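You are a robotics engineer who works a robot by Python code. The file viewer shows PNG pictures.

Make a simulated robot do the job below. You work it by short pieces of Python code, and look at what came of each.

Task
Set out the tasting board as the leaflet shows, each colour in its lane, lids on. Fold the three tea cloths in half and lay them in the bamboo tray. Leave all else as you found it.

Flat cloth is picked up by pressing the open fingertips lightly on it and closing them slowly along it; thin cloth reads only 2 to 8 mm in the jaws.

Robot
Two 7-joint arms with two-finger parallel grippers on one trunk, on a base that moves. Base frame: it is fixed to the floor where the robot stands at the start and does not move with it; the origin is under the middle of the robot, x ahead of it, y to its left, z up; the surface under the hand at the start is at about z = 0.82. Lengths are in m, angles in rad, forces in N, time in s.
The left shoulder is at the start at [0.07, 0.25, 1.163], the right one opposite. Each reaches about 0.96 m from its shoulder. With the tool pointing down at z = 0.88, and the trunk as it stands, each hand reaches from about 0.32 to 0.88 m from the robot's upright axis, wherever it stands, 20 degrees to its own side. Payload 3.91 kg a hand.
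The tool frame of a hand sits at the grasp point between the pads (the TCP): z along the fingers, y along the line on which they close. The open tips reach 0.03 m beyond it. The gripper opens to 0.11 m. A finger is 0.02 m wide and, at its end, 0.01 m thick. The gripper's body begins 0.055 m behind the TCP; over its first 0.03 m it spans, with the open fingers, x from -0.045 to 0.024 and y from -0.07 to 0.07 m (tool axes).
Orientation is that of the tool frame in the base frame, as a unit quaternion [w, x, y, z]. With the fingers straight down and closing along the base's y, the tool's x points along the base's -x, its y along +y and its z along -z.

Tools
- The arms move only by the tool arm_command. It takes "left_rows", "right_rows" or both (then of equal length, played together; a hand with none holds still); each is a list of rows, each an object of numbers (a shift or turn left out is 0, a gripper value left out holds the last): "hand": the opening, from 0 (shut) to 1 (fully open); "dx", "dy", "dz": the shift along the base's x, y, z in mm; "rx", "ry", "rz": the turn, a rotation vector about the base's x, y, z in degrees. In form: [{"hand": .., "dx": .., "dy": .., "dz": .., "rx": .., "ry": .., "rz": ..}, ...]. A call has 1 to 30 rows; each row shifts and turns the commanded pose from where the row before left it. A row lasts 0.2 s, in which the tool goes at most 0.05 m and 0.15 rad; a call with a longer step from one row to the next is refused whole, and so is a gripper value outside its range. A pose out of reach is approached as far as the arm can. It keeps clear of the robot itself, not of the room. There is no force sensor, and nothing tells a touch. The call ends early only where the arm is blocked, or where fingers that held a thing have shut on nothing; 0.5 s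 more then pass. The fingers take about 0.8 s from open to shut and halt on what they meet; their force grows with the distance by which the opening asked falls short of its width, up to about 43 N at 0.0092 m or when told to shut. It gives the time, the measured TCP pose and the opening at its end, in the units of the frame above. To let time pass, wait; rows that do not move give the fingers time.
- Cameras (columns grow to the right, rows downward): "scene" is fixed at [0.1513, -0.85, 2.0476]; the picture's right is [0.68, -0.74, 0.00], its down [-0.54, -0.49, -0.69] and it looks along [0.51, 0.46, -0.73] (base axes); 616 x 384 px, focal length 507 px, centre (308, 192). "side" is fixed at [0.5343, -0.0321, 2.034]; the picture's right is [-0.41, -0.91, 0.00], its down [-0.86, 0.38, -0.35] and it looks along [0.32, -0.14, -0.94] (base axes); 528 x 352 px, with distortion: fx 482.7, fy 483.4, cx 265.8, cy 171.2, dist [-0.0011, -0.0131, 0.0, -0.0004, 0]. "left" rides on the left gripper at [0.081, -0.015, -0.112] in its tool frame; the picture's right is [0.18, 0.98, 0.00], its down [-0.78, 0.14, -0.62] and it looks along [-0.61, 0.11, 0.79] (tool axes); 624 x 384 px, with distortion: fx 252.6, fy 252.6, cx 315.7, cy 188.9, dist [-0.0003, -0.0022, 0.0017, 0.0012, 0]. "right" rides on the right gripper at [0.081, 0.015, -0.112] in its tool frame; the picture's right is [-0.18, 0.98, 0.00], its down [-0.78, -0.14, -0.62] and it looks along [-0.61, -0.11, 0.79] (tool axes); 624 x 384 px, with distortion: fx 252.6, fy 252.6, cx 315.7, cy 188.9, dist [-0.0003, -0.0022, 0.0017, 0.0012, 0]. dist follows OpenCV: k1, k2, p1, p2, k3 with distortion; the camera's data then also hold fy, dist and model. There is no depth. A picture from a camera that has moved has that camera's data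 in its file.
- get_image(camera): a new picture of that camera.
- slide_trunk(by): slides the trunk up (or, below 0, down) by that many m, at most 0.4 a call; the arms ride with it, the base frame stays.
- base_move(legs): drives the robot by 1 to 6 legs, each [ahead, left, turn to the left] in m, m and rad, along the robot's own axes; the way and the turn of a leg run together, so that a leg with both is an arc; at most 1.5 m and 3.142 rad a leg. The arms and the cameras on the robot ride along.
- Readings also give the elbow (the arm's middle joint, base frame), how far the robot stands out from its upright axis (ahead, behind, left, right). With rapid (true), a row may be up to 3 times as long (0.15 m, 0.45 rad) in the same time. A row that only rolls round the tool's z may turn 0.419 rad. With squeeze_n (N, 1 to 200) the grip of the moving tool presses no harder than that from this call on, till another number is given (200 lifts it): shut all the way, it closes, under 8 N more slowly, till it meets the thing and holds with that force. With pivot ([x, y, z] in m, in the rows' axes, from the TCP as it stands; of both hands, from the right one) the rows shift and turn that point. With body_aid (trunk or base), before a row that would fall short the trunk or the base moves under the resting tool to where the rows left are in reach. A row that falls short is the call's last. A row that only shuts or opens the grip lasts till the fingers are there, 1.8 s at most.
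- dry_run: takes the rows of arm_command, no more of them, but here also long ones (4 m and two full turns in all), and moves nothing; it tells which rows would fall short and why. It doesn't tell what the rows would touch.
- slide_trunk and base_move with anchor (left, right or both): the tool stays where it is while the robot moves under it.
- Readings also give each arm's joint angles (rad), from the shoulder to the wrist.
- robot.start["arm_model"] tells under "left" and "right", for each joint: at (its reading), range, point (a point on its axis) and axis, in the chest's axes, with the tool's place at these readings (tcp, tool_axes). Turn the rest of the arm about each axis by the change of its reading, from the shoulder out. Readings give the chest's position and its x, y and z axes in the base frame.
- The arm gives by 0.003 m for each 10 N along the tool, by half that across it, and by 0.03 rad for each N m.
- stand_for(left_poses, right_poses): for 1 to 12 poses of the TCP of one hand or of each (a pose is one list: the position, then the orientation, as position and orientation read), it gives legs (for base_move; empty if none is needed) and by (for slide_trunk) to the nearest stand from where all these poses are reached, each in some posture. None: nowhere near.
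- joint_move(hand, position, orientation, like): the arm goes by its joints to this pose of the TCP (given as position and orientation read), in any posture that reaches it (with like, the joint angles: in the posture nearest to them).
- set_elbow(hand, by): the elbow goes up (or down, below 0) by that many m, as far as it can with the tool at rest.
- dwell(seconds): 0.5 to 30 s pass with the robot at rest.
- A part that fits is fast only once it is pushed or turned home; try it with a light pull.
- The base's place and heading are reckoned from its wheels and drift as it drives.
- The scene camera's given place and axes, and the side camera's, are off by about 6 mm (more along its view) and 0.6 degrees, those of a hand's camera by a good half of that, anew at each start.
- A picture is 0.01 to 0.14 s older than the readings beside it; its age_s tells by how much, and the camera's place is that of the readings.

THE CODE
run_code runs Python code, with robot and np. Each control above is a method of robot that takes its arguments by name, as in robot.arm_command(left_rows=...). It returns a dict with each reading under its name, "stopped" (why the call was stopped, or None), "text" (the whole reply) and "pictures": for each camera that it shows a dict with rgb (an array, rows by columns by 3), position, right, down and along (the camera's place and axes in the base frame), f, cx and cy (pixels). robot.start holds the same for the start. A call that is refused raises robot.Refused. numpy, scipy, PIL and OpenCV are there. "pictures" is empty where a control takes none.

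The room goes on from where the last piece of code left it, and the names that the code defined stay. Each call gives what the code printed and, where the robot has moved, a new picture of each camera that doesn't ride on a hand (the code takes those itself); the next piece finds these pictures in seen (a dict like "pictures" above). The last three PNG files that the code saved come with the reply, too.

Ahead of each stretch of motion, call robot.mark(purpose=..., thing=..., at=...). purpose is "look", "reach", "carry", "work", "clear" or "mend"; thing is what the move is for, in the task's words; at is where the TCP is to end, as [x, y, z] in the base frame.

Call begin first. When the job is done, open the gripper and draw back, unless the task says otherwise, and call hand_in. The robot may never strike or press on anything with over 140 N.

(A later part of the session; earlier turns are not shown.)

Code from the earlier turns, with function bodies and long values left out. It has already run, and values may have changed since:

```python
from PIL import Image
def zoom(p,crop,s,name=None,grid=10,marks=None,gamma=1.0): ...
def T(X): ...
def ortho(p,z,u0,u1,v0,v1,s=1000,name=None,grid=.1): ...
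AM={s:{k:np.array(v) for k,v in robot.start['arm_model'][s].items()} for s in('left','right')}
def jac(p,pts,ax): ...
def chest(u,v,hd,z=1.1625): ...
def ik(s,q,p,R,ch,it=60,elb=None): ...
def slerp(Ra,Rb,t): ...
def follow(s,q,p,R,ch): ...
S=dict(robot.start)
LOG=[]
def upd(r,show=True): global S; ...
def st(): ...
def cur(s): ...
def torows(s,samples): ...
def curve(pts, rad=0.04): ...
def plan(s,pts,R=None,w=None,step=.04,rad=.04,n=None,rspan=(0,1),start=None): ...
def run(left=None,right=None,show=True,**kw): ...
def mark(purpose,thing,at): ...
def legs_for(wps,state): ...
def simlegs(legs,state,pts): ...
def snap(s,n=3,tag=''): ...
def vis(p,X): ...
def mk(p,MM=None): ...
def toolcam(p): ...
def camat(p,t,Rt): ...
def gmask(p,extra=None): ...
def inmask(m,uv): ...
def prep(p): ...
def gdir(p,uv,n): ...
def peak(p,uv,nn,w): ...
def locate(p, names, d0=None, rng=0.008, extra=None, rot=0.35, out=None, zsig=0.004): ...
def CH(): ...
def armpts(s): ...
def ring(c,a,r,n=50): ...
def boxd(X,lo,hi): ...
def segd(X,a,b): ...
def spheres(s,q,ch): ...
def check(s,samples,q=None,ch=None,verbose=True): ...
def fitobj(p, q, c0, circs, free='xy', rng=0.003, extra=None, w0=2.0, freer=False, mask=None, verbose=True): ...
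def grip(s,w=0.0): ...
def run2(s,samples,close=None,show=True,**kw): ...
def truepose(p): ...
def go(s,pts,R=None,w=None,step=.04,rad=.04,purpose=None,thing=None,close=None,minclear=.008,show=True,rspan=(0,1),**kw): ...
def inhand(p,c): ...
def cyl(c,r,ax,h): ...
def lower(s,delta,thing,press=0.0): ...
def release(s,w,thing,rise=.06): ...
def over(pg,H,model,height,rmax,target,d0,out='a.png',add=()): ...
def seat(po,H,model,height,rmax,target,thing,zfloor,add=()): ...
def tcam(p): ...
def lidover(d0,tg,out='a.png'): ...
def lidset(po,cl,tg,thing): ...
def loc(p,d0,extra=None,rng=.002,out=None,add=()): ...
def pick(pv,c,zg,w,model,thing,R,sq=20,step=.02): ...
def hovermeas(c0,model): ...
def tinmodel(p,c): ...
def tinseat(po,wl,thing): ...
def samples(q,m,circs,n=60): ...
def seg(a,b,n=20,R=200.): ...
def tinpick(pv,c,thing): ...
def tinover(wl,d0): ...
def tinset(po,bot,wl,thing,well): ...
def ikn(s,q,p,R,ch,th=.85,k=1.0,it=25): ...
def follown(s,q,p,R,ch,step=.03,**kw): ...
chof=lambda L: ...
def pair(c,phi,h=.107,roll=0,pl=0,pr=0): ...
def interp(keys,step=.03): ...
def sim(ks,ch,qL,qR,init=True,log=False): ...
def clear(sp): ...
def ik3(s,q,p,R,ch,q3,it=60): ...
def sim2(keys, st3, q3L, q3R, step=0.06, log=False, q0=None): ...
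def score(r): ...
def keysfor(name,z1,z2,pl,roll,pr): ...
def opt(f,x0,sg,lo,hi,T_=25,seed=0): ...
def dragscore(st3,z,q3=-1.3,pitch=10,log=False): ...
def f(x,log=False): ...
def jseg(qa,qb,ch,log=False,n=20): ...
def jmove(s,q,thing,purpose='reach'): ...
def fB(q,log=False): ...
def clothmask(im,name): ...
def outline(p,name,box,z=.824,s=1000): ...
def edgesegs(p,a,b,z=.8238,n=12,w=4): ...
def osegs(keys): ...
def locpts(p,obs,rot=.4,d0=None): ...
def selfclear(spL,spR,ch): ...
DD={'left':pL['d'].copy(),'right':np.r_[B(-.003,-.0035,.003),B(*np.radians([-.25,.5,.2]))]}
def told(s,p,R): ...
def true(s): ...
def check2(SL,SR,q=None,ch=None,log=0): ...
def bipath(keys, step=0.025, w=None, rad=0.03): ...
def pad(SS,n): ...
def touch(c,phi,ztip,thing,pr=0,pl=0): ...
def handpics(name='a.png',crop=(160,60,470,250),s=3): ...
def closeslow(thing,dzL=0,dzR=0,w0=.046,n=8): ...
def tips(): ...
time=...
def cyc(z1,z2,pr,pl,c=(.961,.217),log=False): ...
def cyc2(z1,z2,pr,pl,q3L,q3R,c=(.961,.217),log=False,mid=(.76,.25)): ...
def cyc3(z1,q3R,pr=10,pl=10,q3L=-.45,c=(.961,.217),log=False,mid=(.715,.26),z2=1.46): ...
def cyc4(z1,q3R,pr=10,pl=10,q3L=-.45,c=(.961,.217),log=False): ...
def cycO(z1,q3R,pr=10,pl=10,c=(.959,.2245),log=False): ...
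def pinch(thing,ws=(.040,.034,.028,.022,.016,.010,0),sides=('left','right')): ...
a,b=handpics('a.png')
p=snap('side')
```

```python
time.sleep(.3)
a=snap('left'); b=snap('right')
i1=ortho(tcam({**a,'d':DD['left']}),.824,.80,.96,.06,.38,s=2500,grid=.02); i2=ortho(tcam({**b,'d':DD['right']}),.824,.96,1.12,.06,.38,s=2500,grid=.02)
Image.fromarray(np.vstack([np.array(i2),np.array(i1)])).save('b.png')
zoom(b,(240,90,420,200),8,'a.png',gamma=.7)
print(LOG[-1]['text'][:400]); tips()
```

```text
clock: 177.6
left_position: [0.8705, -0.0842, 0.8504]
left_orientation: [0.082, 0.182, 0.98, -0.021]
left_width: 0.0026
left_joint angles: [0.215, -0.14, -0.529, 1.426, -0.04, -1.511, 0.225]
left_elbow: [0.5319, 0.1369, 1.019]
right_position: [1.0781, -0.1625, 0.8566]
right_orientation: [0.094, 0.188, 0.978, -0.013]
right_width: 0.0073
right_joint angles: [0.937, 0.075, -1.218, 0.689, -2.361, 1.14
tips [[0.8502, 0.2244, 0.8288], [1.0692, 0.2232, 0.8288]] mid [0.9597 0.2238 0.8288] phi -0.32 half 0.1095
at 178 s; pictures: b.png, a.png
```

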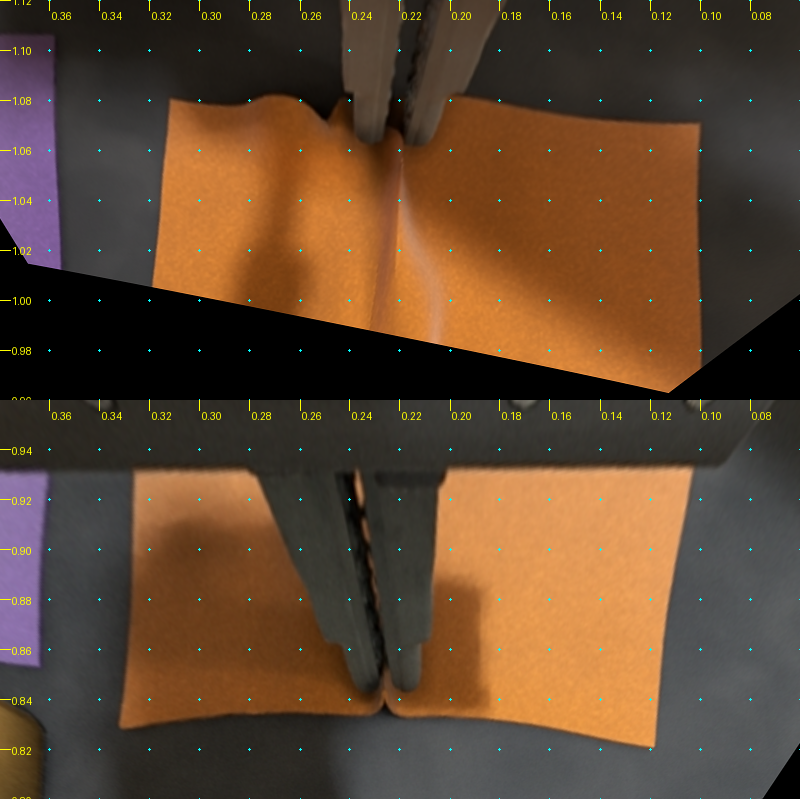

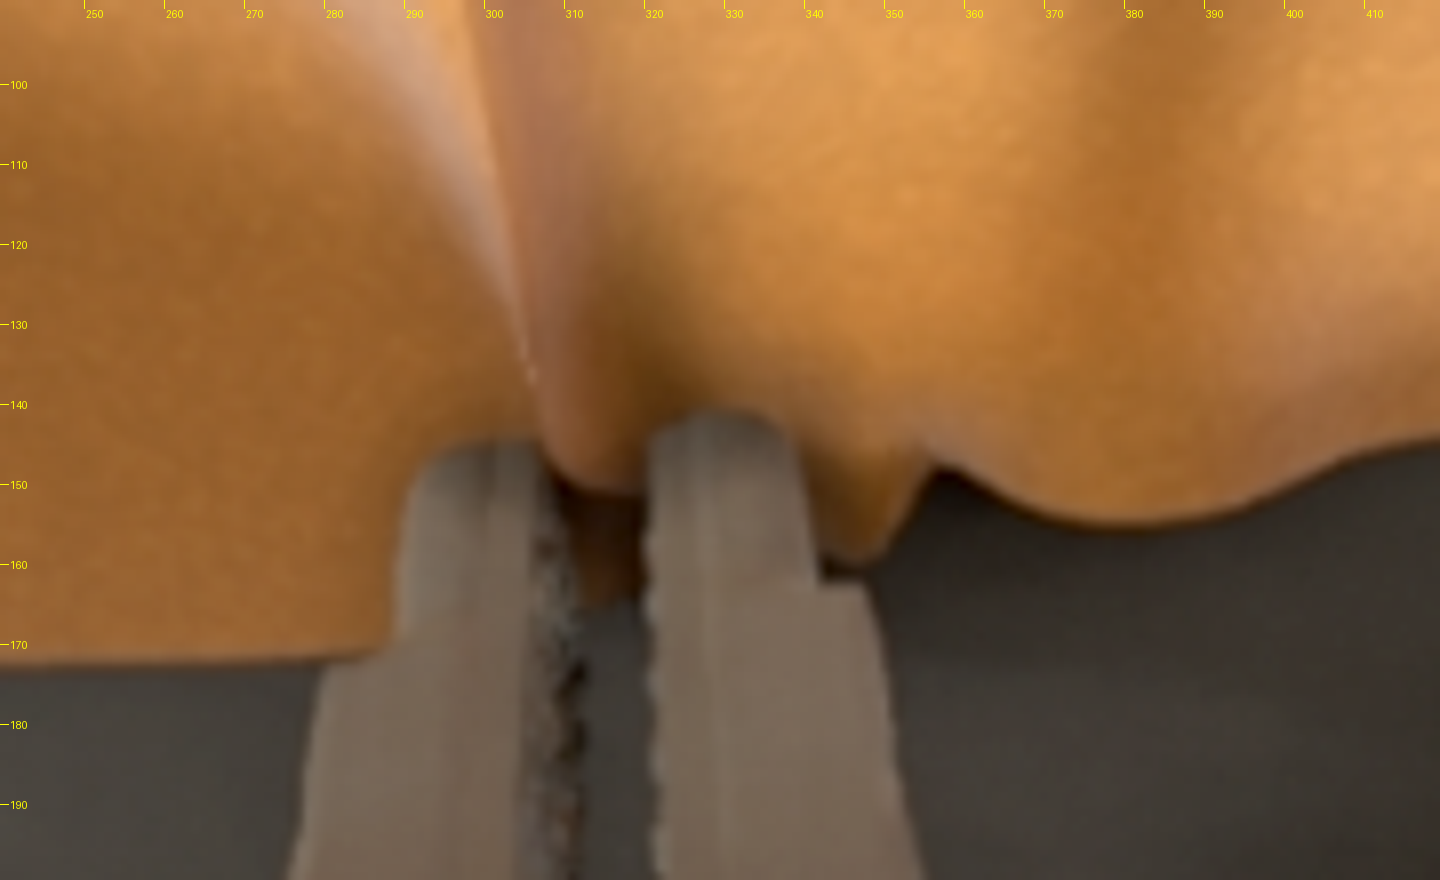

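```python
m=tips().mean(0)
K=[(*m,-.4,0,10,10),(m[0]-.004,m[1],.86,-.4,0,10,10),(.925,.2245,.89,-.5,0,10,10),(.87,.226,.912,-.6,0,10,10),(.79,.235,.927,-1,2,10,9),(.72,.255,.935,-1.6,6,10,7)]
SL,SR=bipath(K,step=.024,w=0.0); q,c,e=check2(SL,SR,log=1)
if c>.022 and e<.002:
    mark('work','orange tea cloth (lift by the middle to fold it)',SR[-1][0]); run(left=SL,right=SR); tips()
    time.sleep(.8)
    a,b=handpics('a.png',crop=(100,0,530,260),s=2)
    p=snap('side'); zoom(p,(120,160,340,352),5,'b.png')
```

```text
tips [[0.8502, 0.2244, 0.8288], [1.0692, 0.2232, 0.8288]] mid [0.9597 0.2238 0.8288] phi -0.32 half 0.1095
0 L [ 0.2 -0.1 -0.5  1.5 -0.  -1.6  0.2] [0.45 0.32 1.02] R [ 0.9  0.1 -1.2  0.8 -2.4  1.2 -2.1] [ 0.8  -0.05  1.17] {'body': 0.013}
1 L [ 0.2 -0.1 -0.5  1.5 -0.  -1.6  0.2] [0.45 0.32 1.02] R [ 0.9  0.1 -1.2  0.8 -2.4  1.2 -2.1] [ 0.81 -0.06  1.17] {'Rstrut': 0.034, 'body': 0.014}
2 L [ 0.2 -0.1 -0.5  1.6 -0.1 -1.7  0.2] [0.44 0.32 1.02] R [ 0.9  0.2 -1.2  1.  -2.4  1.3 -2.1] [ 0.81 -0.08  1.17] {'Rshelf': 0.031, 'Rstrut': 0.028, 'body': 0.015}
3 L [ 0.2 -0.1 -0.5  1.7 -0.1 -1.7  0.2] [0.42 0.32 1.01] R [ 0.9  0.2 -1.2  1.1 -2.4  1.3 -2. ] [ 0.81 -0.09  1.17] {'Rshelf': 0.03, 'Rstrut': 0.028, 'body': 0.018}
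4 L [ 0.1 -0.1 -0.6  1.8 -0.1 -1.8  0.2] [0.4  0.32 1.01] R [ 0.9  0.2 -1.2  1.2 -2.4  1.4 -1.9] [ 0.81 -0.1   1.17] {'Rshelf': 0.032, 'Rstrut': 0.032, 'body': 0.021}
5 L [ 0.1 -0.1 -0.6  1.9 -0.1 -1.8  0.2] [0.38 0.32 1.  ] R [ 0.9  0.3 -1.2  1.3 -2.4  1.4 -1.9] [ 0.81 -0.12  1.16] {'Rshelf': 0.032, 'body': 0.024}
6 L [-0.  -0.1 -0.6  1.9 -0.1 -1.8  0.2] [0.36 0.32 1.  ] R [ 0.9  0.3 -1.2  1.4 -2.4  1.5 -1.8] [ 0.8  -0.12  1.16] {'Rshelf': 0.03, 'body': 0.028}
7 L [-0.1 -0.  -0.6  2.  -0.1 -1.8  0.2] [0.33 0.32 1.  ] R [ 0.9  0.3 -1.2  1.5 -2.4  1.5 -1.7] [ 0.8  -0.13  1.15] {'Rshelf': 0.027, 'body': 0.03}
8 L [-0.1 -0.  -0.6  2.1 -0.2 -1.8  0.2] [0.31 0.31 1.  ] R [ 0.8  0.3 -1.2  1.5 -2.4  1.5 -1.7] [ 0.79 -0.13  1.15] {'Rshelf': 0.033, 'body': 0.032}
9 L [-0.2 -0.  -0.6  2.1 -0.2 -1.8  0.2] [0.28 0.31 1.01] R [ 0.8  0.3 -1.2  1.6 -2.4  1.5 -1.7] [ 0.79 -0.14  1.14] {'body': 0.033}
10 L [-0.3 -0.  -0.6  2.2 -0.3 -1.8  0.1] [0.26 0.3  1.01] R [ 0.8  0.3 -1.3  1.6 -2.4  1.6 -1.6] [ 0.79 -0.14  1.14] {'body': 0.032}
11 L [-0.3 -0.  -0.6  2.2 -0.3 -1.8  0.1] [0.24 0.29 1.01] R [ 0.8  0.3 -1.3  1.7 -2.4  1.6 -1.6] [ 0.78 -0.14  1.13] {'body': 0.03}
12 L [-0.4 -0.1 -0.5  2.3 -0.4 -1.8  0. ] [0.22 0.28 1.02] R [ 0.8  0.3 -1.3  1.7 -2.4  1.6 -1.6] [ 0.78 -0.14  1.13] {'body': 0.028}
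check2 n 13 err 0.0 jlim 0.16 {'Rshelf': 0.027, 'Rstrut': 0.028, 'body': 0.013} elbows [0.22 0.28 1.02] [ 0.78 -0.14  1.13]
left T [0.6047 0.2594 0.9533] w 0.0026 q [-0.24  0.13 -0.68  2.26 -0.22 -1.86  0.27] elb [0.245 0.359 1.009]
right T [0.8271 0.2529 0.9602] w 0.0017 q [ 0.76  0.29 -1.25  1.7  -2.47  1.57 -1.58] elb [ 0.775 -0.137  1.122]
t 180.7 base [0.3523, -0.0377, -0.052] chest z 1.3995
tips [[0.6104, 0.2593, 0.9319], [0.8285, 0.2515, 0.9323]] mid [0.7194 0.2554 0.9321] phi -2.04 half 0.1091
at 182 s; pictures: scene, side, a.png, b.png
```

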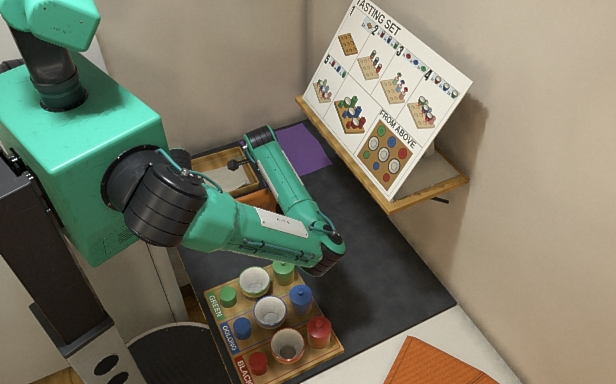

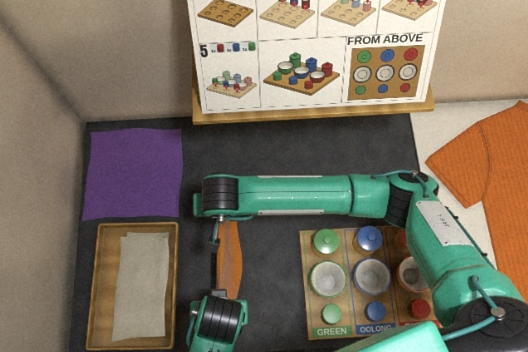

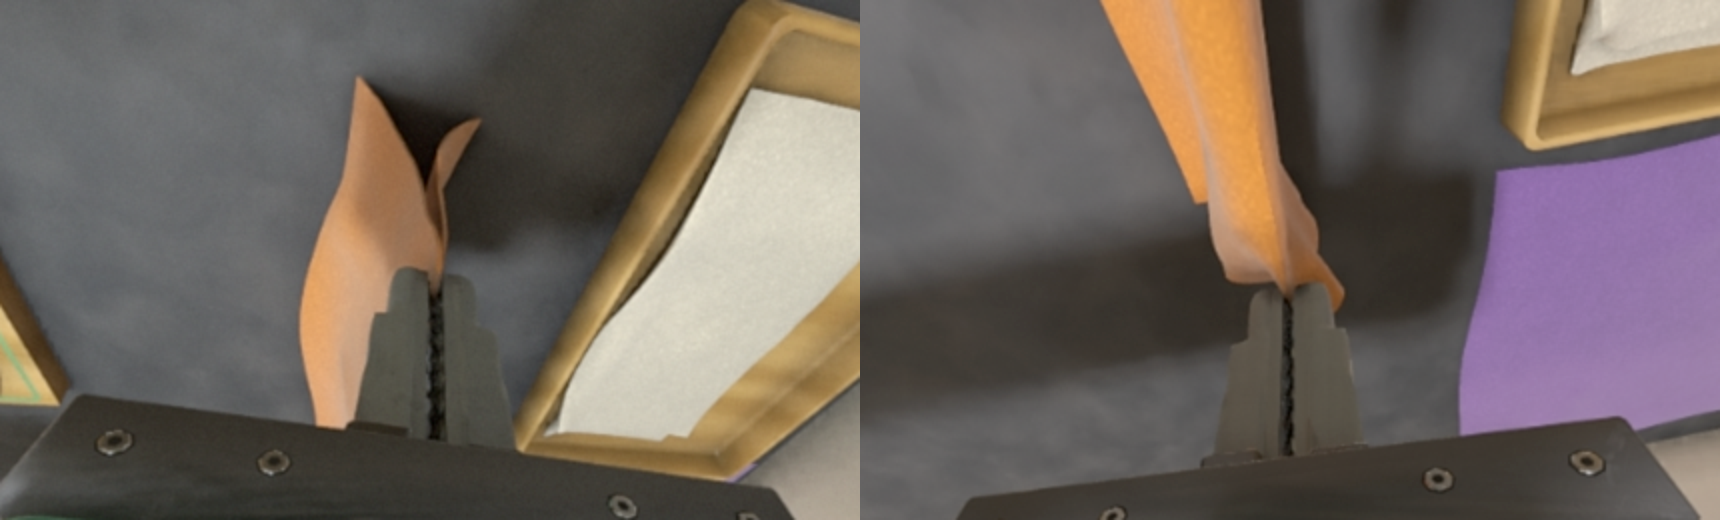

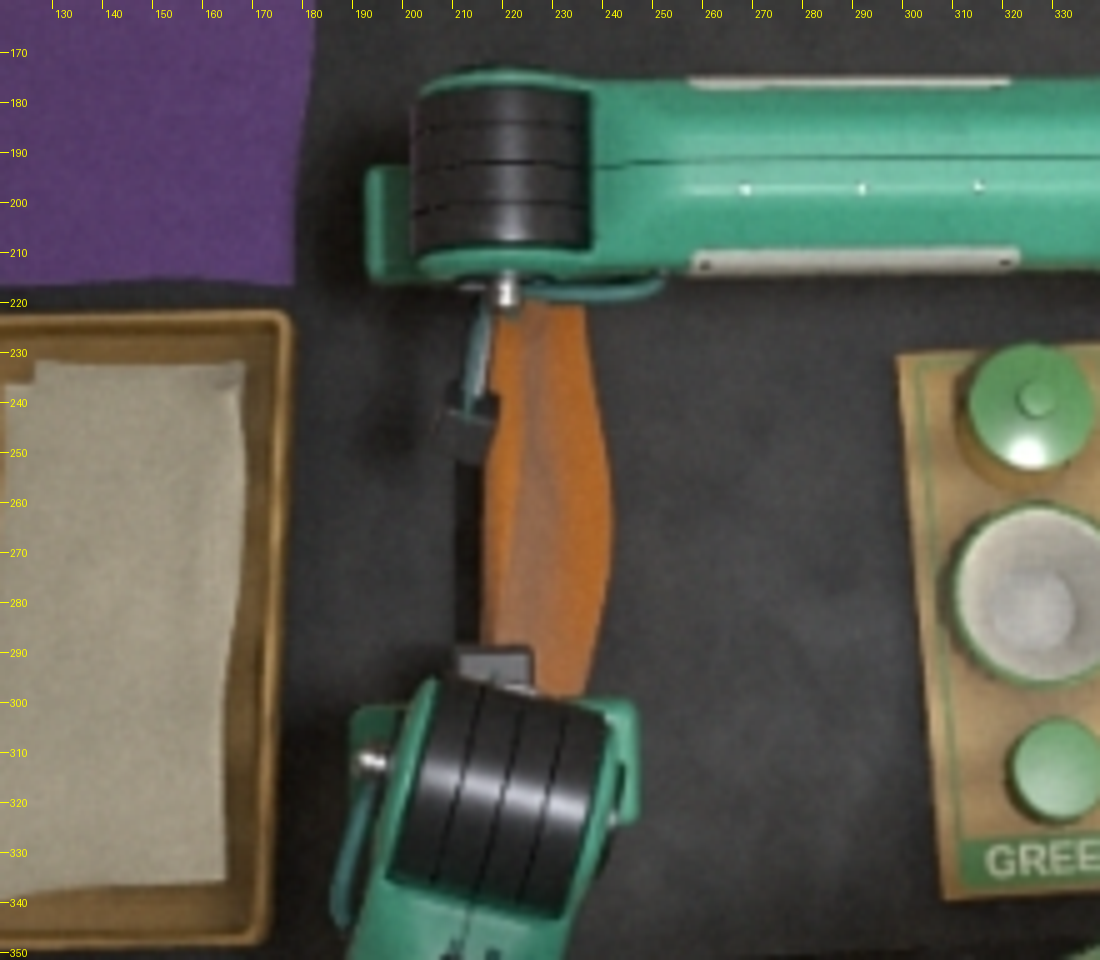

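```python
mark('carry','orange tea cloth',cur('right')[0]+[0,0,.062])
upd(robot.slide_trunk(by=0.062)); m=tips().mean(0)
time.sleep(1.0)
a,b=handpics('a.png',crop=(180,0,480,220),s=3)
psc=snap('scene'); zoom(psc,(170,130,330,260),6,'c.png')
p=snap('side'); zoom(p,(120,160,340,352),5,'b.png')
K=[(*m,-2.,6,10,7),(.70,.32,.995,-2.2,14,10,6),(.69,.44,.995,-2.4,28,10,5),(.691,.50,.985,-2.4,31,10,5),(.691,.53,.972,-2.4,32,10,5)]
SL,SR=bipath(K,step=.03,w=0.0); q,c,e=check2(SL,SR,log=1)
```

```text
left T [0.6044 0.259  1.0148] w 0.0026 q [-0.24  0.13 -0.68  2.25 -0.22 -1.86  0.27] elb [0.246 0.36  1.072]
right T [0.8275 0.2536 1.0211] w 0.0017 q [ 0.76  0.29 -1.25  1.7  -2.47  1.57 -1.59] elb [ 0.774 -0.136  1.183]
t 182.9 base [0.3523, -0.0377, -0.052] chest z 1.4618
tips [[0.6101, 0.259, 0.9934], [0.8288, 0.2521, 0.9932]] mid [0.7194 0.2556 0.9933] phi -1.79 half 0.1094
0 L [-0.3  0.1 -0.6  2.3 -0.3 -1.9  0.2] [0.23 0.36 1.07] R [ 0.8  0.3 -1.3  1.7 -2.5  1.5 -1.6] [ 0.78 -0.13  1.19] {'Lhandle': 0.031}
1 L [-0.3  0.1 -0.6  2.3 -0.3 -1.8  0.2] [0.22 0.36 1.08] R [ 0.8  0.2 -1.3  1.7 -2.5  1.5 -1.5] [ 0.78 -0.12  1.19] {}
2 L [-0.3  0.1 -0.6  2.3 -0.3 -1.8  0.1] [0.21 0.36 1.08] R [ 0.8  0.2 -1.3  1.6 -2.5  1.4 -1.5] [ 0.78 -0.1   1.19] {}
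3 L [-0.4  0.1 -0.5  2.3 -0.4 -1.8  0.1] [0.2  0.36 1.08] R [ 0.8  0.2 -1.3  1.6 -2.5  1.4 -1.5] [ 0.78 -0.09  1.19] {}
4 L [-0.4  0.2 -0.5  2.3 -0.4 -1.8  0. ] [0.19 0.36 1.09] R [ 0.8  0.1 -1.3  1.5 -2.5  1.3 -1.5] [ 0.78 -0.07  1.19] {}
5 L [-0.4  0.2 -0.4  2.3 -0.4 -1.7  0. ] [0.19 0.37 1.09] R [ 0.8  0.1 -1.3  1.5 -2.5  1.2 -1.5] [ 0.77 -0.05  1.19] {}
6 L [-0.4  0.2 -0.4  2.3 -0.4 -1.7  0. ] [0.18 0.39 1.09] R [ 0.8  0.  -1.4  1.4 -2.5  1.1 -1.5] [ 0.77 -0.03  1.2 ] {'Lhandle': 0.035}
7 L [-0.4  0.3 -0.3  2.3 -0.4 -1.7  0. ] [0.18 0.4  1.1 ] R [ 0.8 -0.  -1.4  1.3 -2.5  1.  -1.5] [ 0.76 -0.01  1.2 ] {'Lhandle': 0.029, 'body': 0.032}
8 L [-0.4  0.3 -0.3  2.3 -0.4 -1.7 -0. ] [0.18 0.42 1.1 ] R [ 0.9 -0.1 -1.4  1.2 -2.4  1.  -1.5] [0.76 0.01 1.2 ] {'Lhandle': 0.027, 'body': 0.025}
9 L [-0.4  0.3 -0.2  2.2 -0.3 -1.6 -0. ] [0.18 0.43 1.1 ] R [ 0.9 -0.1 -1.4  1.1 -2.4  0.9 -1.5] [0.75 0.03 1.21] {'Ldoor': 0.029, 'Lhandle': 0.025, 'body': 0.019}
10 L [-0.4  0.3 -0.2  2.2 -0.3 -1.6 -0. ] [0.17 0.43 1.1 ] R [ 0.9 -0.2 -1.4  1.1 -2.4  0.9 -1.6] [0.74 0.05 1.21] {'Ldoor': 0.02, 'Lhandle': 0.023, 'body': 0.013}
check2 n 11 err 0.0001 jlim 0.16 {'Ldoor': 0.02, 'Lhandle': 0.023, 'body': 0.013} elbows [0.17 0.43 1.1 ] [0.74 0.05 1.21]
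at 184 s; pictures: scene, side, a.png, c.png, b.png
```

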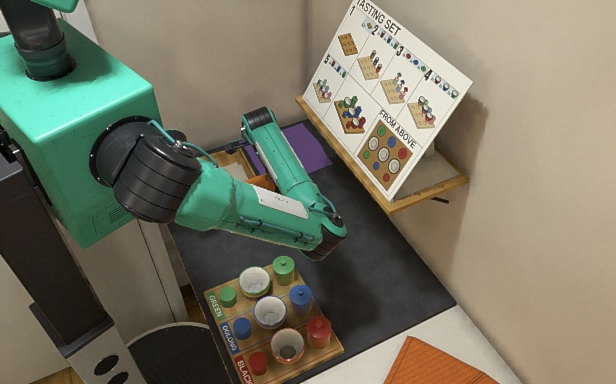

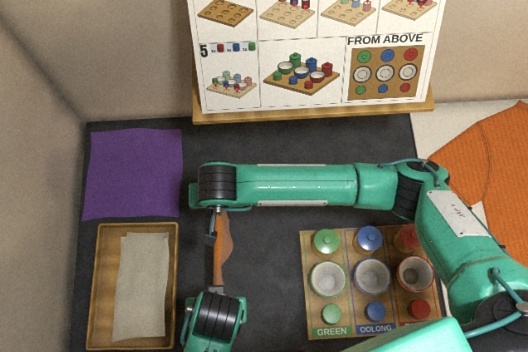

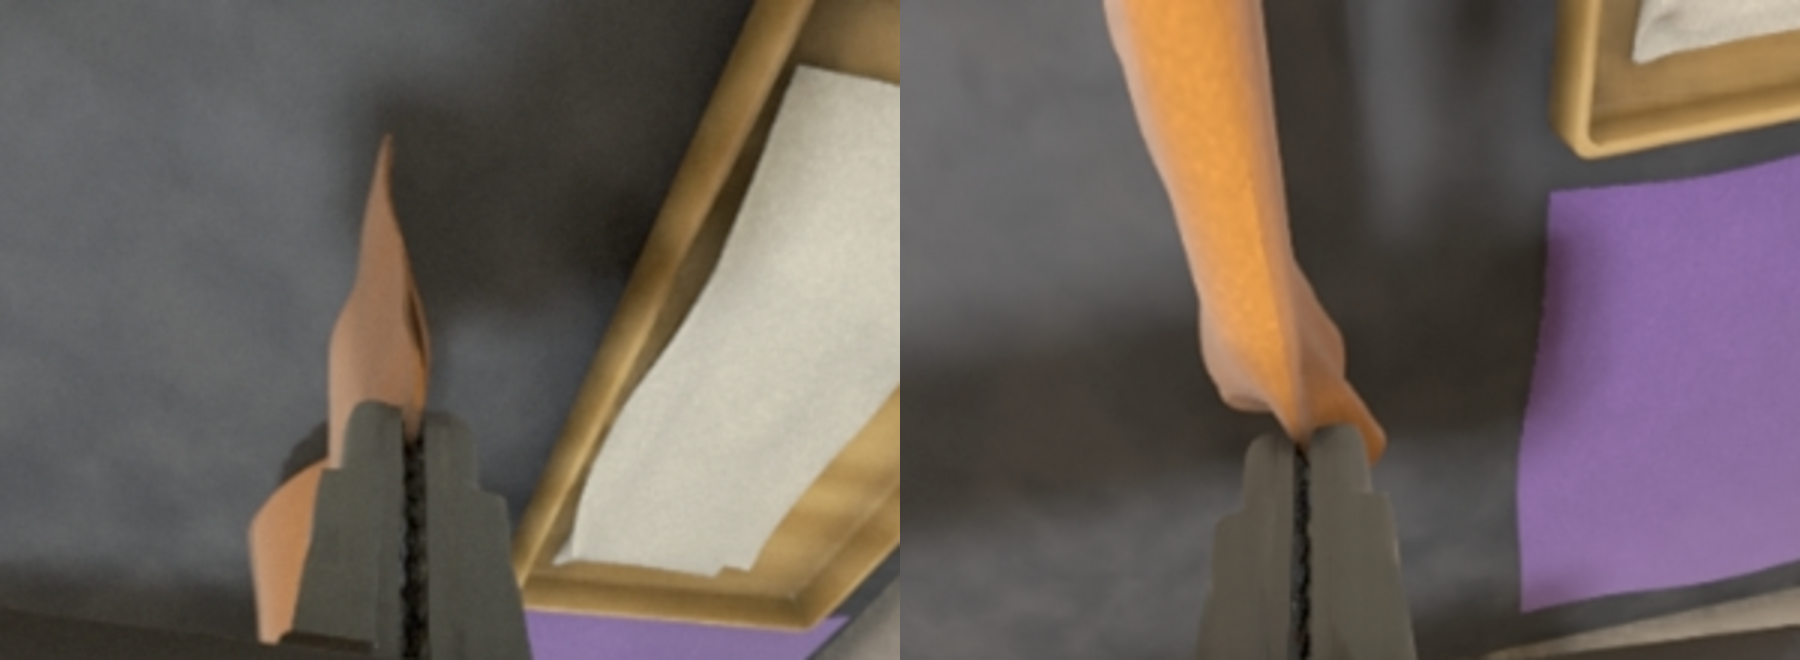

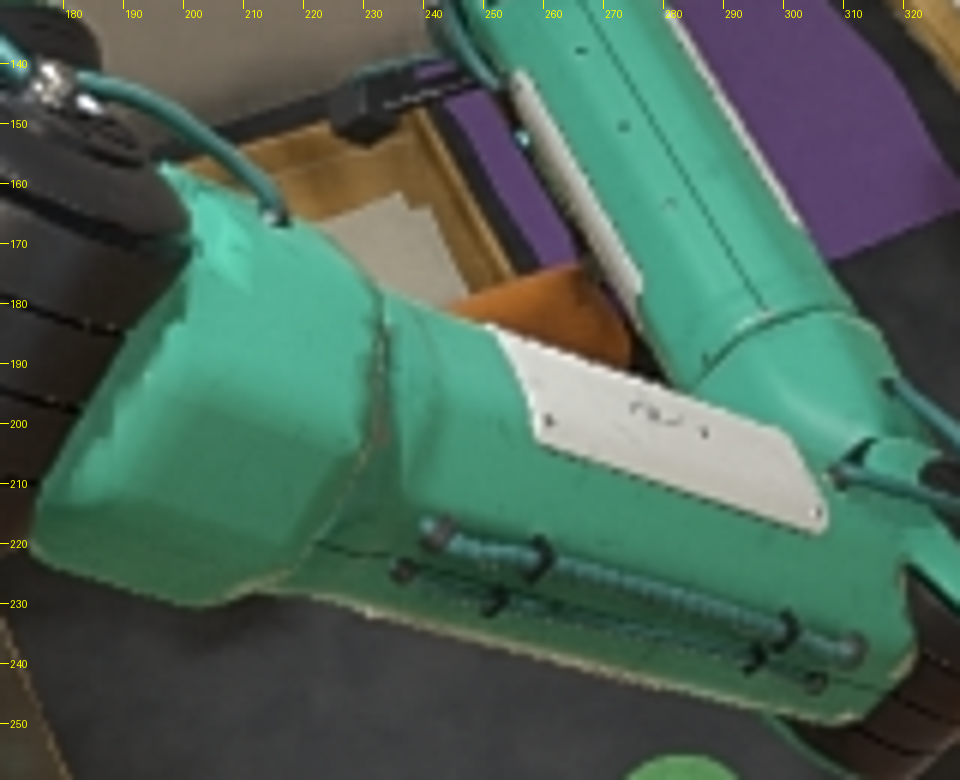

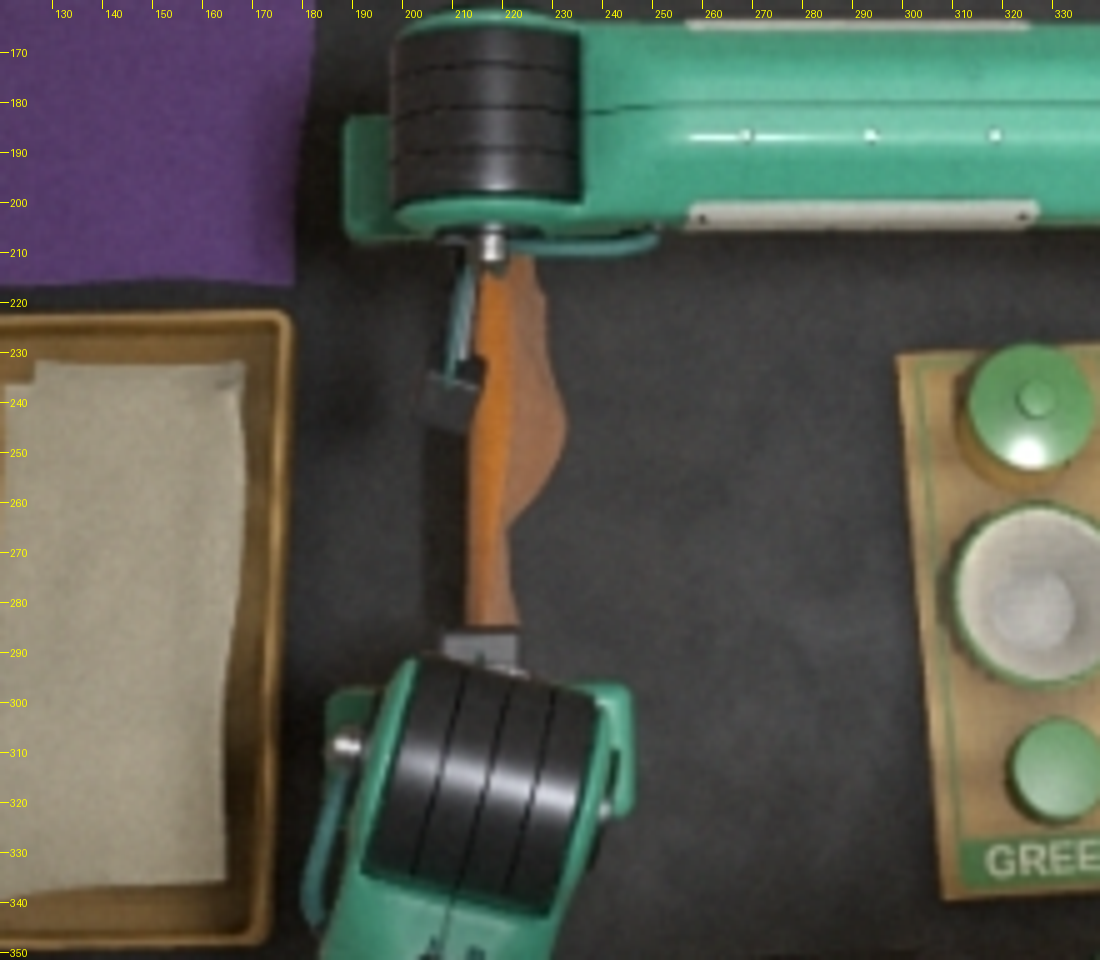

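```python
for roll,vm,pl in[(32,.525,10),(38,.525,10),(38,.52,14),(42,.52,10),(38,.52,5)]:
    K=[(*m,-2.,6,10,7),(.695,.31,.995,-2.2,17,10,6),(.688,.42,.995,-2.4,roll-5,pl,5),(.69,.49,.985,-2.4,roll-1,pl,5),(.69,vm,.968,-2.4,roll,pl,5)]
    SL,SR=bipath(K,step=.03,w=0.0); print(roll,vm,pl); q,c,e=check2(SL,SR)
    K2=[K[-1],(.69,.512,.95,-2.4,roll,pl,5),(.686,.408,.848,-2.4,27,10,5)]
    SL2,SR2=bipath(K2,step=.016,w=0.0); check2(SL2,SR2,q=q)
```

```text
32 0.525 10
check2 n 11 err 0.0001 jlim 0.15 {'Ldoor': 0.03, 'Lhandle': 0.025, 'body': 0.015} elbows [0.17 0.42 1.1 ] [0.74 0.04 1.21]
check2 n 11 err 0.0001 jlim 0.25 {'Ldoor': 0.033, 'Lhandle': 0.025, 'body': 0.016} elbows [0.17 0.36 1.09] [ 0.75 -0.04  1.18]
38 0.525 10
check2 n 11 err 0.0001 jlim 0.15 {'Ldoor': 0.034, 'Lhandle': 0.024, 'body': 0.02} elbows [0.17 0.42 1.1 ] [0.75 0.03 1.2 ]
check2 n 11 err 0.0001 jlim 0.3 {'Ldoor': 0.034, 'Lhandle': 0.025, 'body': 0.022} elbows [0.17 0.36 1.09] [ 0.75 -0.03  1.18]
38 0.52 14
check2 n 11 err 0.0001 jlim 0.15 {'Ldoor': 0.017, 'Lhandle': 0.029, 'body': 0.022} elbows [0.16 0.44 1.11] [0.75 0.02 1.2 ]
check2 n 11 err 0.0001 jlim 0.31 {'Ldoor': 0.02, 'Lhandle': 0.026, 'body': 0.023} elbows [0.18 0.38 1.09] [ 0.75 -0.03  1.18]
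42 0.52 10
check2 n 11 err 0.0001 jlim 0.15 {'Ldoor': 0.035, 'Lhandle': 0.025, 'body': 0.025} elbows [0.18 0.42 1.1 ] [0.75 0.01 1.2 ]
check2 n 12 err 0.0001 jlim 0.33 {'Ldoor': 0.037, 'Lhandle': 0.026, 'body': 0.026} elbows [0.17 0.37 1.09] [ 0.76 -0.03  1.18]
38 0.52 5
check2 n 11 err 0.0001 jlim 0.15 {'Ldoor': 0.044, 'Lhandle': 0.034, 'body': 0.022} elbows [0.19 0.38 1.09] [0.75 0.02 1.2 ]
check2 n 11 err 0.0001 jlim 0.31 {'Ldoor': 0.045, 'Lhandle': 0.037, 'body': 0.023} elbows [0.17 0.33 1.1 ] [ 0.75 -0.03  1.18]
at 184 s; pictures: none, as the robot has not moved
```

```python
K=[(*m,-2.,6,10,7),(.697,.30,.993,-2.2,16,10,6),(.688,.37,.992,-2.4,27,9,5),(.688,.45,.99,-2.4,34,8,5)]
SL,SR=bipath(K,step=.032,w=0.0); q,c,e=check2(SL,SR,log=2)
mark('carry','orange tea cloth',SR[-1][0]); run(left=SL,right=SR); m=tips().mean(0)
K=[(*m,-2.4,34,8,5),(.69,.495,.983,-2.4,36,7,5),(.69,.524,.97,-2.4,37,6,5)]
SL,SR=bipath(K,step=.022,w=0.0); q,c,e=check2(SL,SR,log=1)
K2=[K[-1],(.69,.512,.95,-2.4,37,6,5),(.686,.408,.848,-2.4,28,7,5)]
SL2,SR2=bipath(K2,step=.016,w=0.0); check2(SL2,SR2,q=q)
time.sleep(1.0)
a,b=handpics('a.png',crop=(180,0,480,220),s=3)
p=snap('side'); zoom(p,(60,160,280,352),5,'b.png')
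```

```text
0 L [-0.3  0.1 -0.7  2.3 -0.3 -1.9  0.2] [0.23 0.36 1.07] R [ 0.8  0.3 -1.3  1.7 -2.5  1.5 -1.6] [ 0.77 -0.13  1.19] {'Lhandle': 0.034}
2 L [-0.4  0.1 -0.6  2.3 -0.5 -1.8  0.1] [0.2  0.34 1.08] R [ 0.8  0.3 -1.3  1.7 -2.5  1.3 -1.5] [ 0.77 -0.12  1.18] {}
4 L [-0.4  0.1 -0.5  2.3 -0.6 -1.8  0. ] [0.19 0.34 1.09] R [ 0.8  0.2 -1.3  1.6 -2.5  1.1 -1.5] [ 0.77 -0.09  1.18] {}
6 L [-0.4  0.2 -0.4  2.3 -0.6 -1.7 -0. ] [0.18 0.36 1.09] R [ 0.8  0.1 -1.4  1.5 -2.5  1.  -1.5] [ 0.77 -0.06  1.19] {}
check2 n 8 err 0.0001 jlim 0.15 {'Lhandle': 0.034, 'body': 0.041} elbows [0.18 0.37 1.09] [ 0.77 -0.04  1.2 ]
STOPPED stopped in row 8 (left hand): the arm was blocked; the commanded pose is now the measured one
left T [0.5748 0.4045 1.0089] w 0.0026 q [-0.29  0.34 -0.58  2.28 -0.45 -1.85  0.21] elb [0.208 0.438 1.092]
right T [0.7959 0.3978 1.0149] w 0.0017 q [ 0.68  0.09 -1.22  1.51 -2.56  1.14 -1.6 ] elb [ 0.738 -0.067  1.155]
t 187.2 base [0.3523, -0.0376, -0.052] chest z 1.461
tips [[0.5797, 0.4166, 0.9914], [0.7963, 0.4084, 0.9908]] mid [0.688  0.4125 0.9911] phi -2.17 half 0.1084
0 L [-0.3  0.3 -0.5  2.3 -0.5 -1.8  0.1] [0.2  0.42 1.09] R [ 0.7  0.1 -1.3  1.5 -2.5  1.  -1.6] [ 0.74 -0.07  1.16] {'Ldoor': 0.033, 'Lhandle': 0.004}
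1 L [-0.3  0.3 -0.5  2.2 -0.5 -1.8  0.1] [0.19 0.41 1.09] R [ 0.8  0.1 -1.3  1.4 -2.5  1.  -1.5] [ 0.75 -0.05  1.17] {'Lhandle': 0.012}
2 L [-0.3  0.3 -0.4  2.2 -0.5 -1.7  0.1] [0.19 0.42 1.09] R [ 0.8  0.  -1.4  1.3 -2.5  0.9 -1.5] [ 0.76 -0.03  1.18] {'Lhandle': 0.013}
3 L [-0.3  0.3 -0.3  2.2 -0.5 -1.7  0. ] [0.19 0.43 1.1 ] R [ 0.8 -0.  -1.4  1.3 -2.5  0.9 -1.5] [ 0.75 -0.    1.19] {'Ldoor': 0.026, 'Lhandle': 0.013, 'body': 0.029}
4 L [-0.3  0.3 -0.3  2.2 -0.4 -1.7  0. ] [0.19 0.44 1.1 ] R [ 0.8 -0.1 -1.4  1.2 -2.5  0.8 -1.5] [0.75 0.01 1.2 ] {'Ldoor': 0.016, 'Lhandle': 0.013, 'body': 0.024}
5 L [-0.3  0.4 -0.3  2.2 -0.4 -1.7  0. ] [0.19 0.44 1.1 ] R [ 0.8 -0.1 -1.4  1.1 -2.4  0.8 -1.5] [0.75 0.03 1.2 ] {'Ldoor': 0.01, 'Lhandle': 0.013, 'body': 0.02}
check2 n 6 err 0.0001 jlim 0.18 {'Ldoor': 0.01, 'Lhandle': 0.004, 'body': 0.02} elbows [0.19 0.44 1.1 ] [0.75 0.03 1.2 ]
check2 n 11 err 0.0001 jlim 0.3 {'Ldoor': 0.014, 'Lhandle': 0.014, 'body': 0.021} elbows [0.19 0.38 1.09] [ 0.75 -0.04  1.18]
at 189 s; pictures: scene, side, a.png, b.png
```

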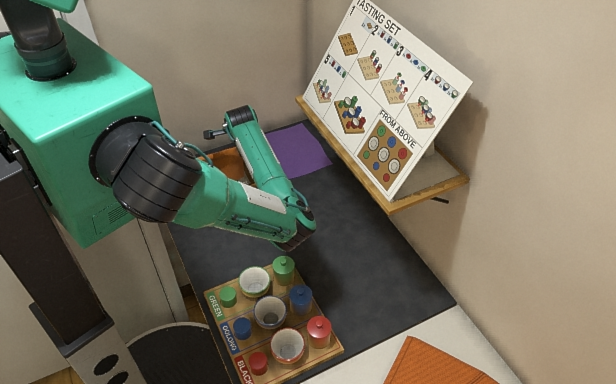

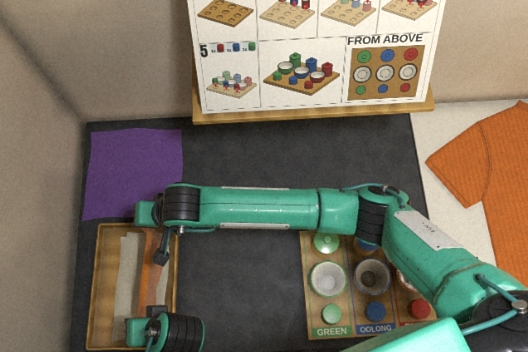

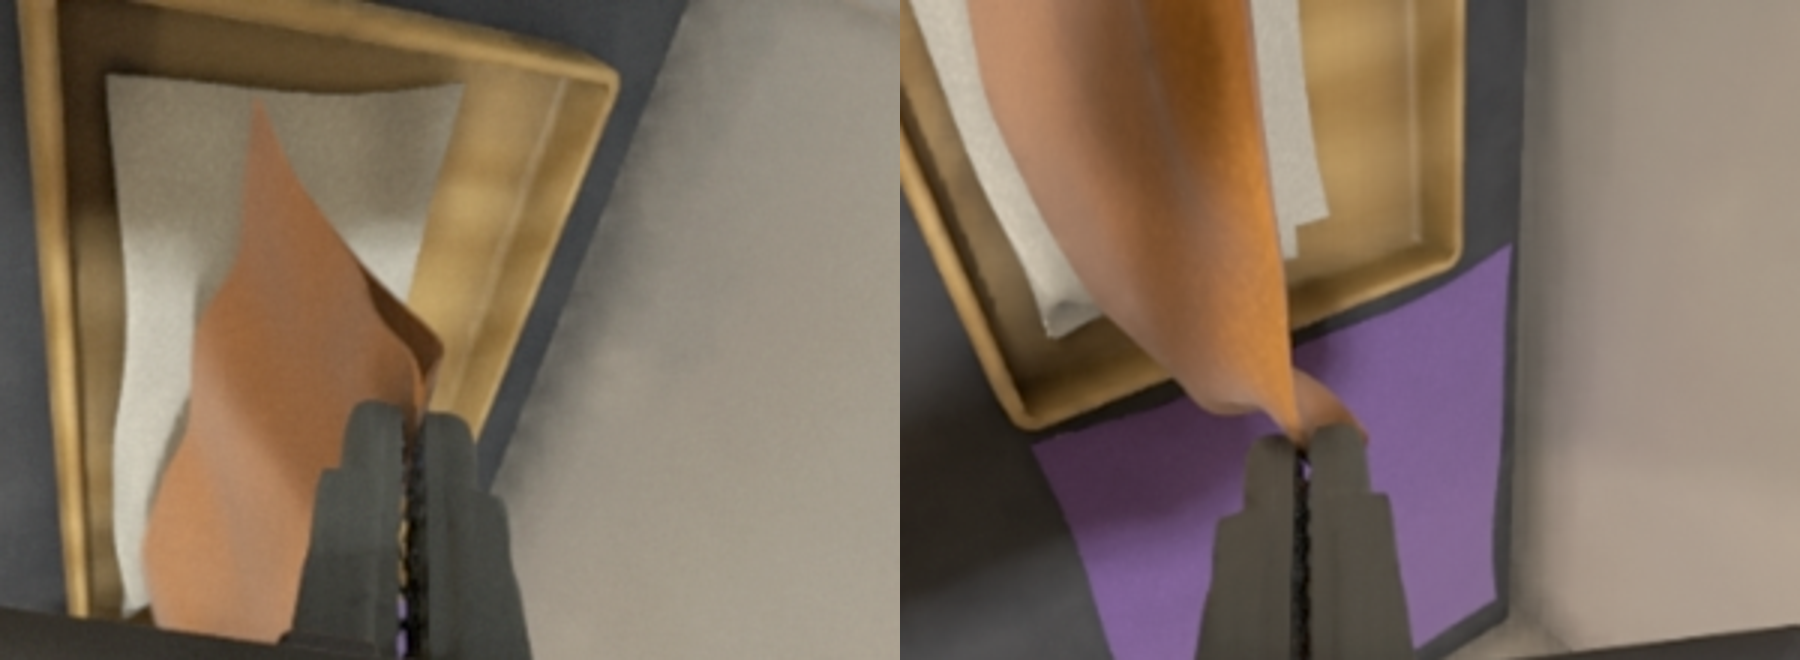

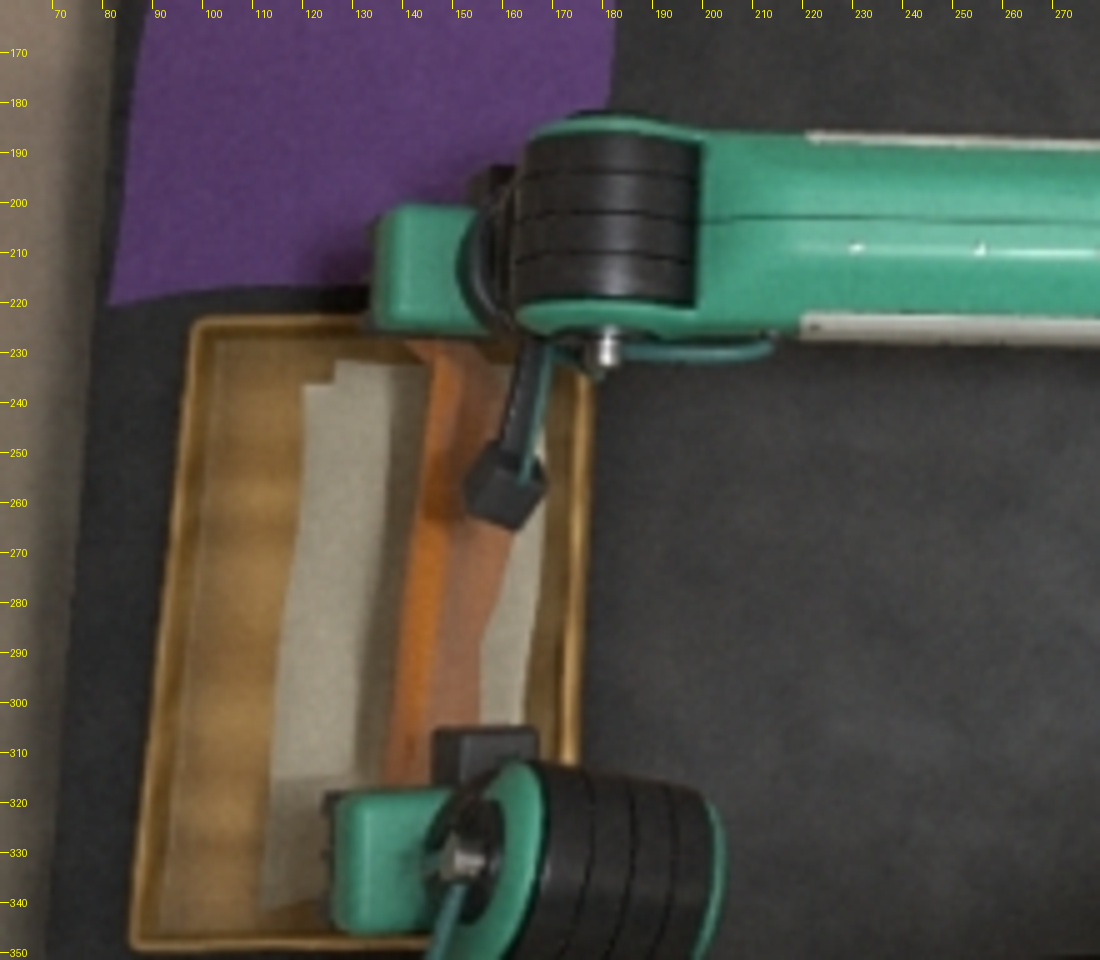

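```python
print(LOG[-1]['text'])
p0=robot.start['pictures']['scene']['rgb']; p1=snap('scene',5)['rgb']
Image.fromarray(np.hstack([np.array(zoom(x,(0,0,260,384),3,grid=0)) for x in(p0,p1)])).save('a.png')
Image.fromarray(np.hstack([np.array(zoom(x,(0,0,624,200),1,grid=0)) for x in(a['rgb'],b['rgb'])])).save('b.png')
r=robot.dry_run(left_rows=[{'dz':-10}]); print(r.keys()); print(r['text'])
print({k:(np.round(v,3).tolist()) for k,v in AM['left'].items()})
```

```text
clock: 187.2
left_position: [0.6804, 0.1762, 1.0089]
left_orientation: [0.119, 0.174, 0.947, 0.244]
left_width: 0.0026
left_joint angles: [-0.29, 0.344, -0.578, 2.276, -0.452, -1.852, 0.213]
left_elbow: [0.3491, 0.3368, 1.0918]
right_position: [0.885, 0.092, 1.0149]
right_orientation: [0.099, 0.182, 0.946, 0.25]
right_width: 0.0017
right_joint angles: [0.682, 0.094, -1.215, 1.511, -2.555, 1.138, -1.6]
right_elbow: [0.6669, -0.323, 1.1549]
left joints allow a turn about the tool's z of: [4.887, -1.571]
right joints allow a turn about the tool's z of: [5.061, -2.967]
trunk travel left (down, up): [-0.896, 0.044]
robot x, y, heading: [0.3523, -0.0376, -0.052]
stands out: [0.55, 0.29, 0.46, 0.34]
chest position: [0.356, -0.0376, 1.461]
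chest axes: [[0.9987, -0.0502, -0.0022], [0.0502, 0.9987, -0.0005], [0.0022, 0.0004, 1.0]]
stopped in row 8 (left hand): the arm was blocked; the commanded pose is now the measured one
dict_keys(['stopped', 'text', 'every row is in reach', 'pictures'])
every row is in reach
Traceback (most recent call last):
  File "code101", line 6, in <module>
    print({k:(np.round(v,3).tolist()) for k,v in AM['left'].items()})
              ~~~~~~~~^^^^^
numpy._core._exceptions._UFuncOutputCastingError: Cannot cast ufunc 'multiply' output from dtype('float64') to dtype('bool') with casting rule 'same_kind'
at 189 s; pictures: scene, side, a.png, b.png
```

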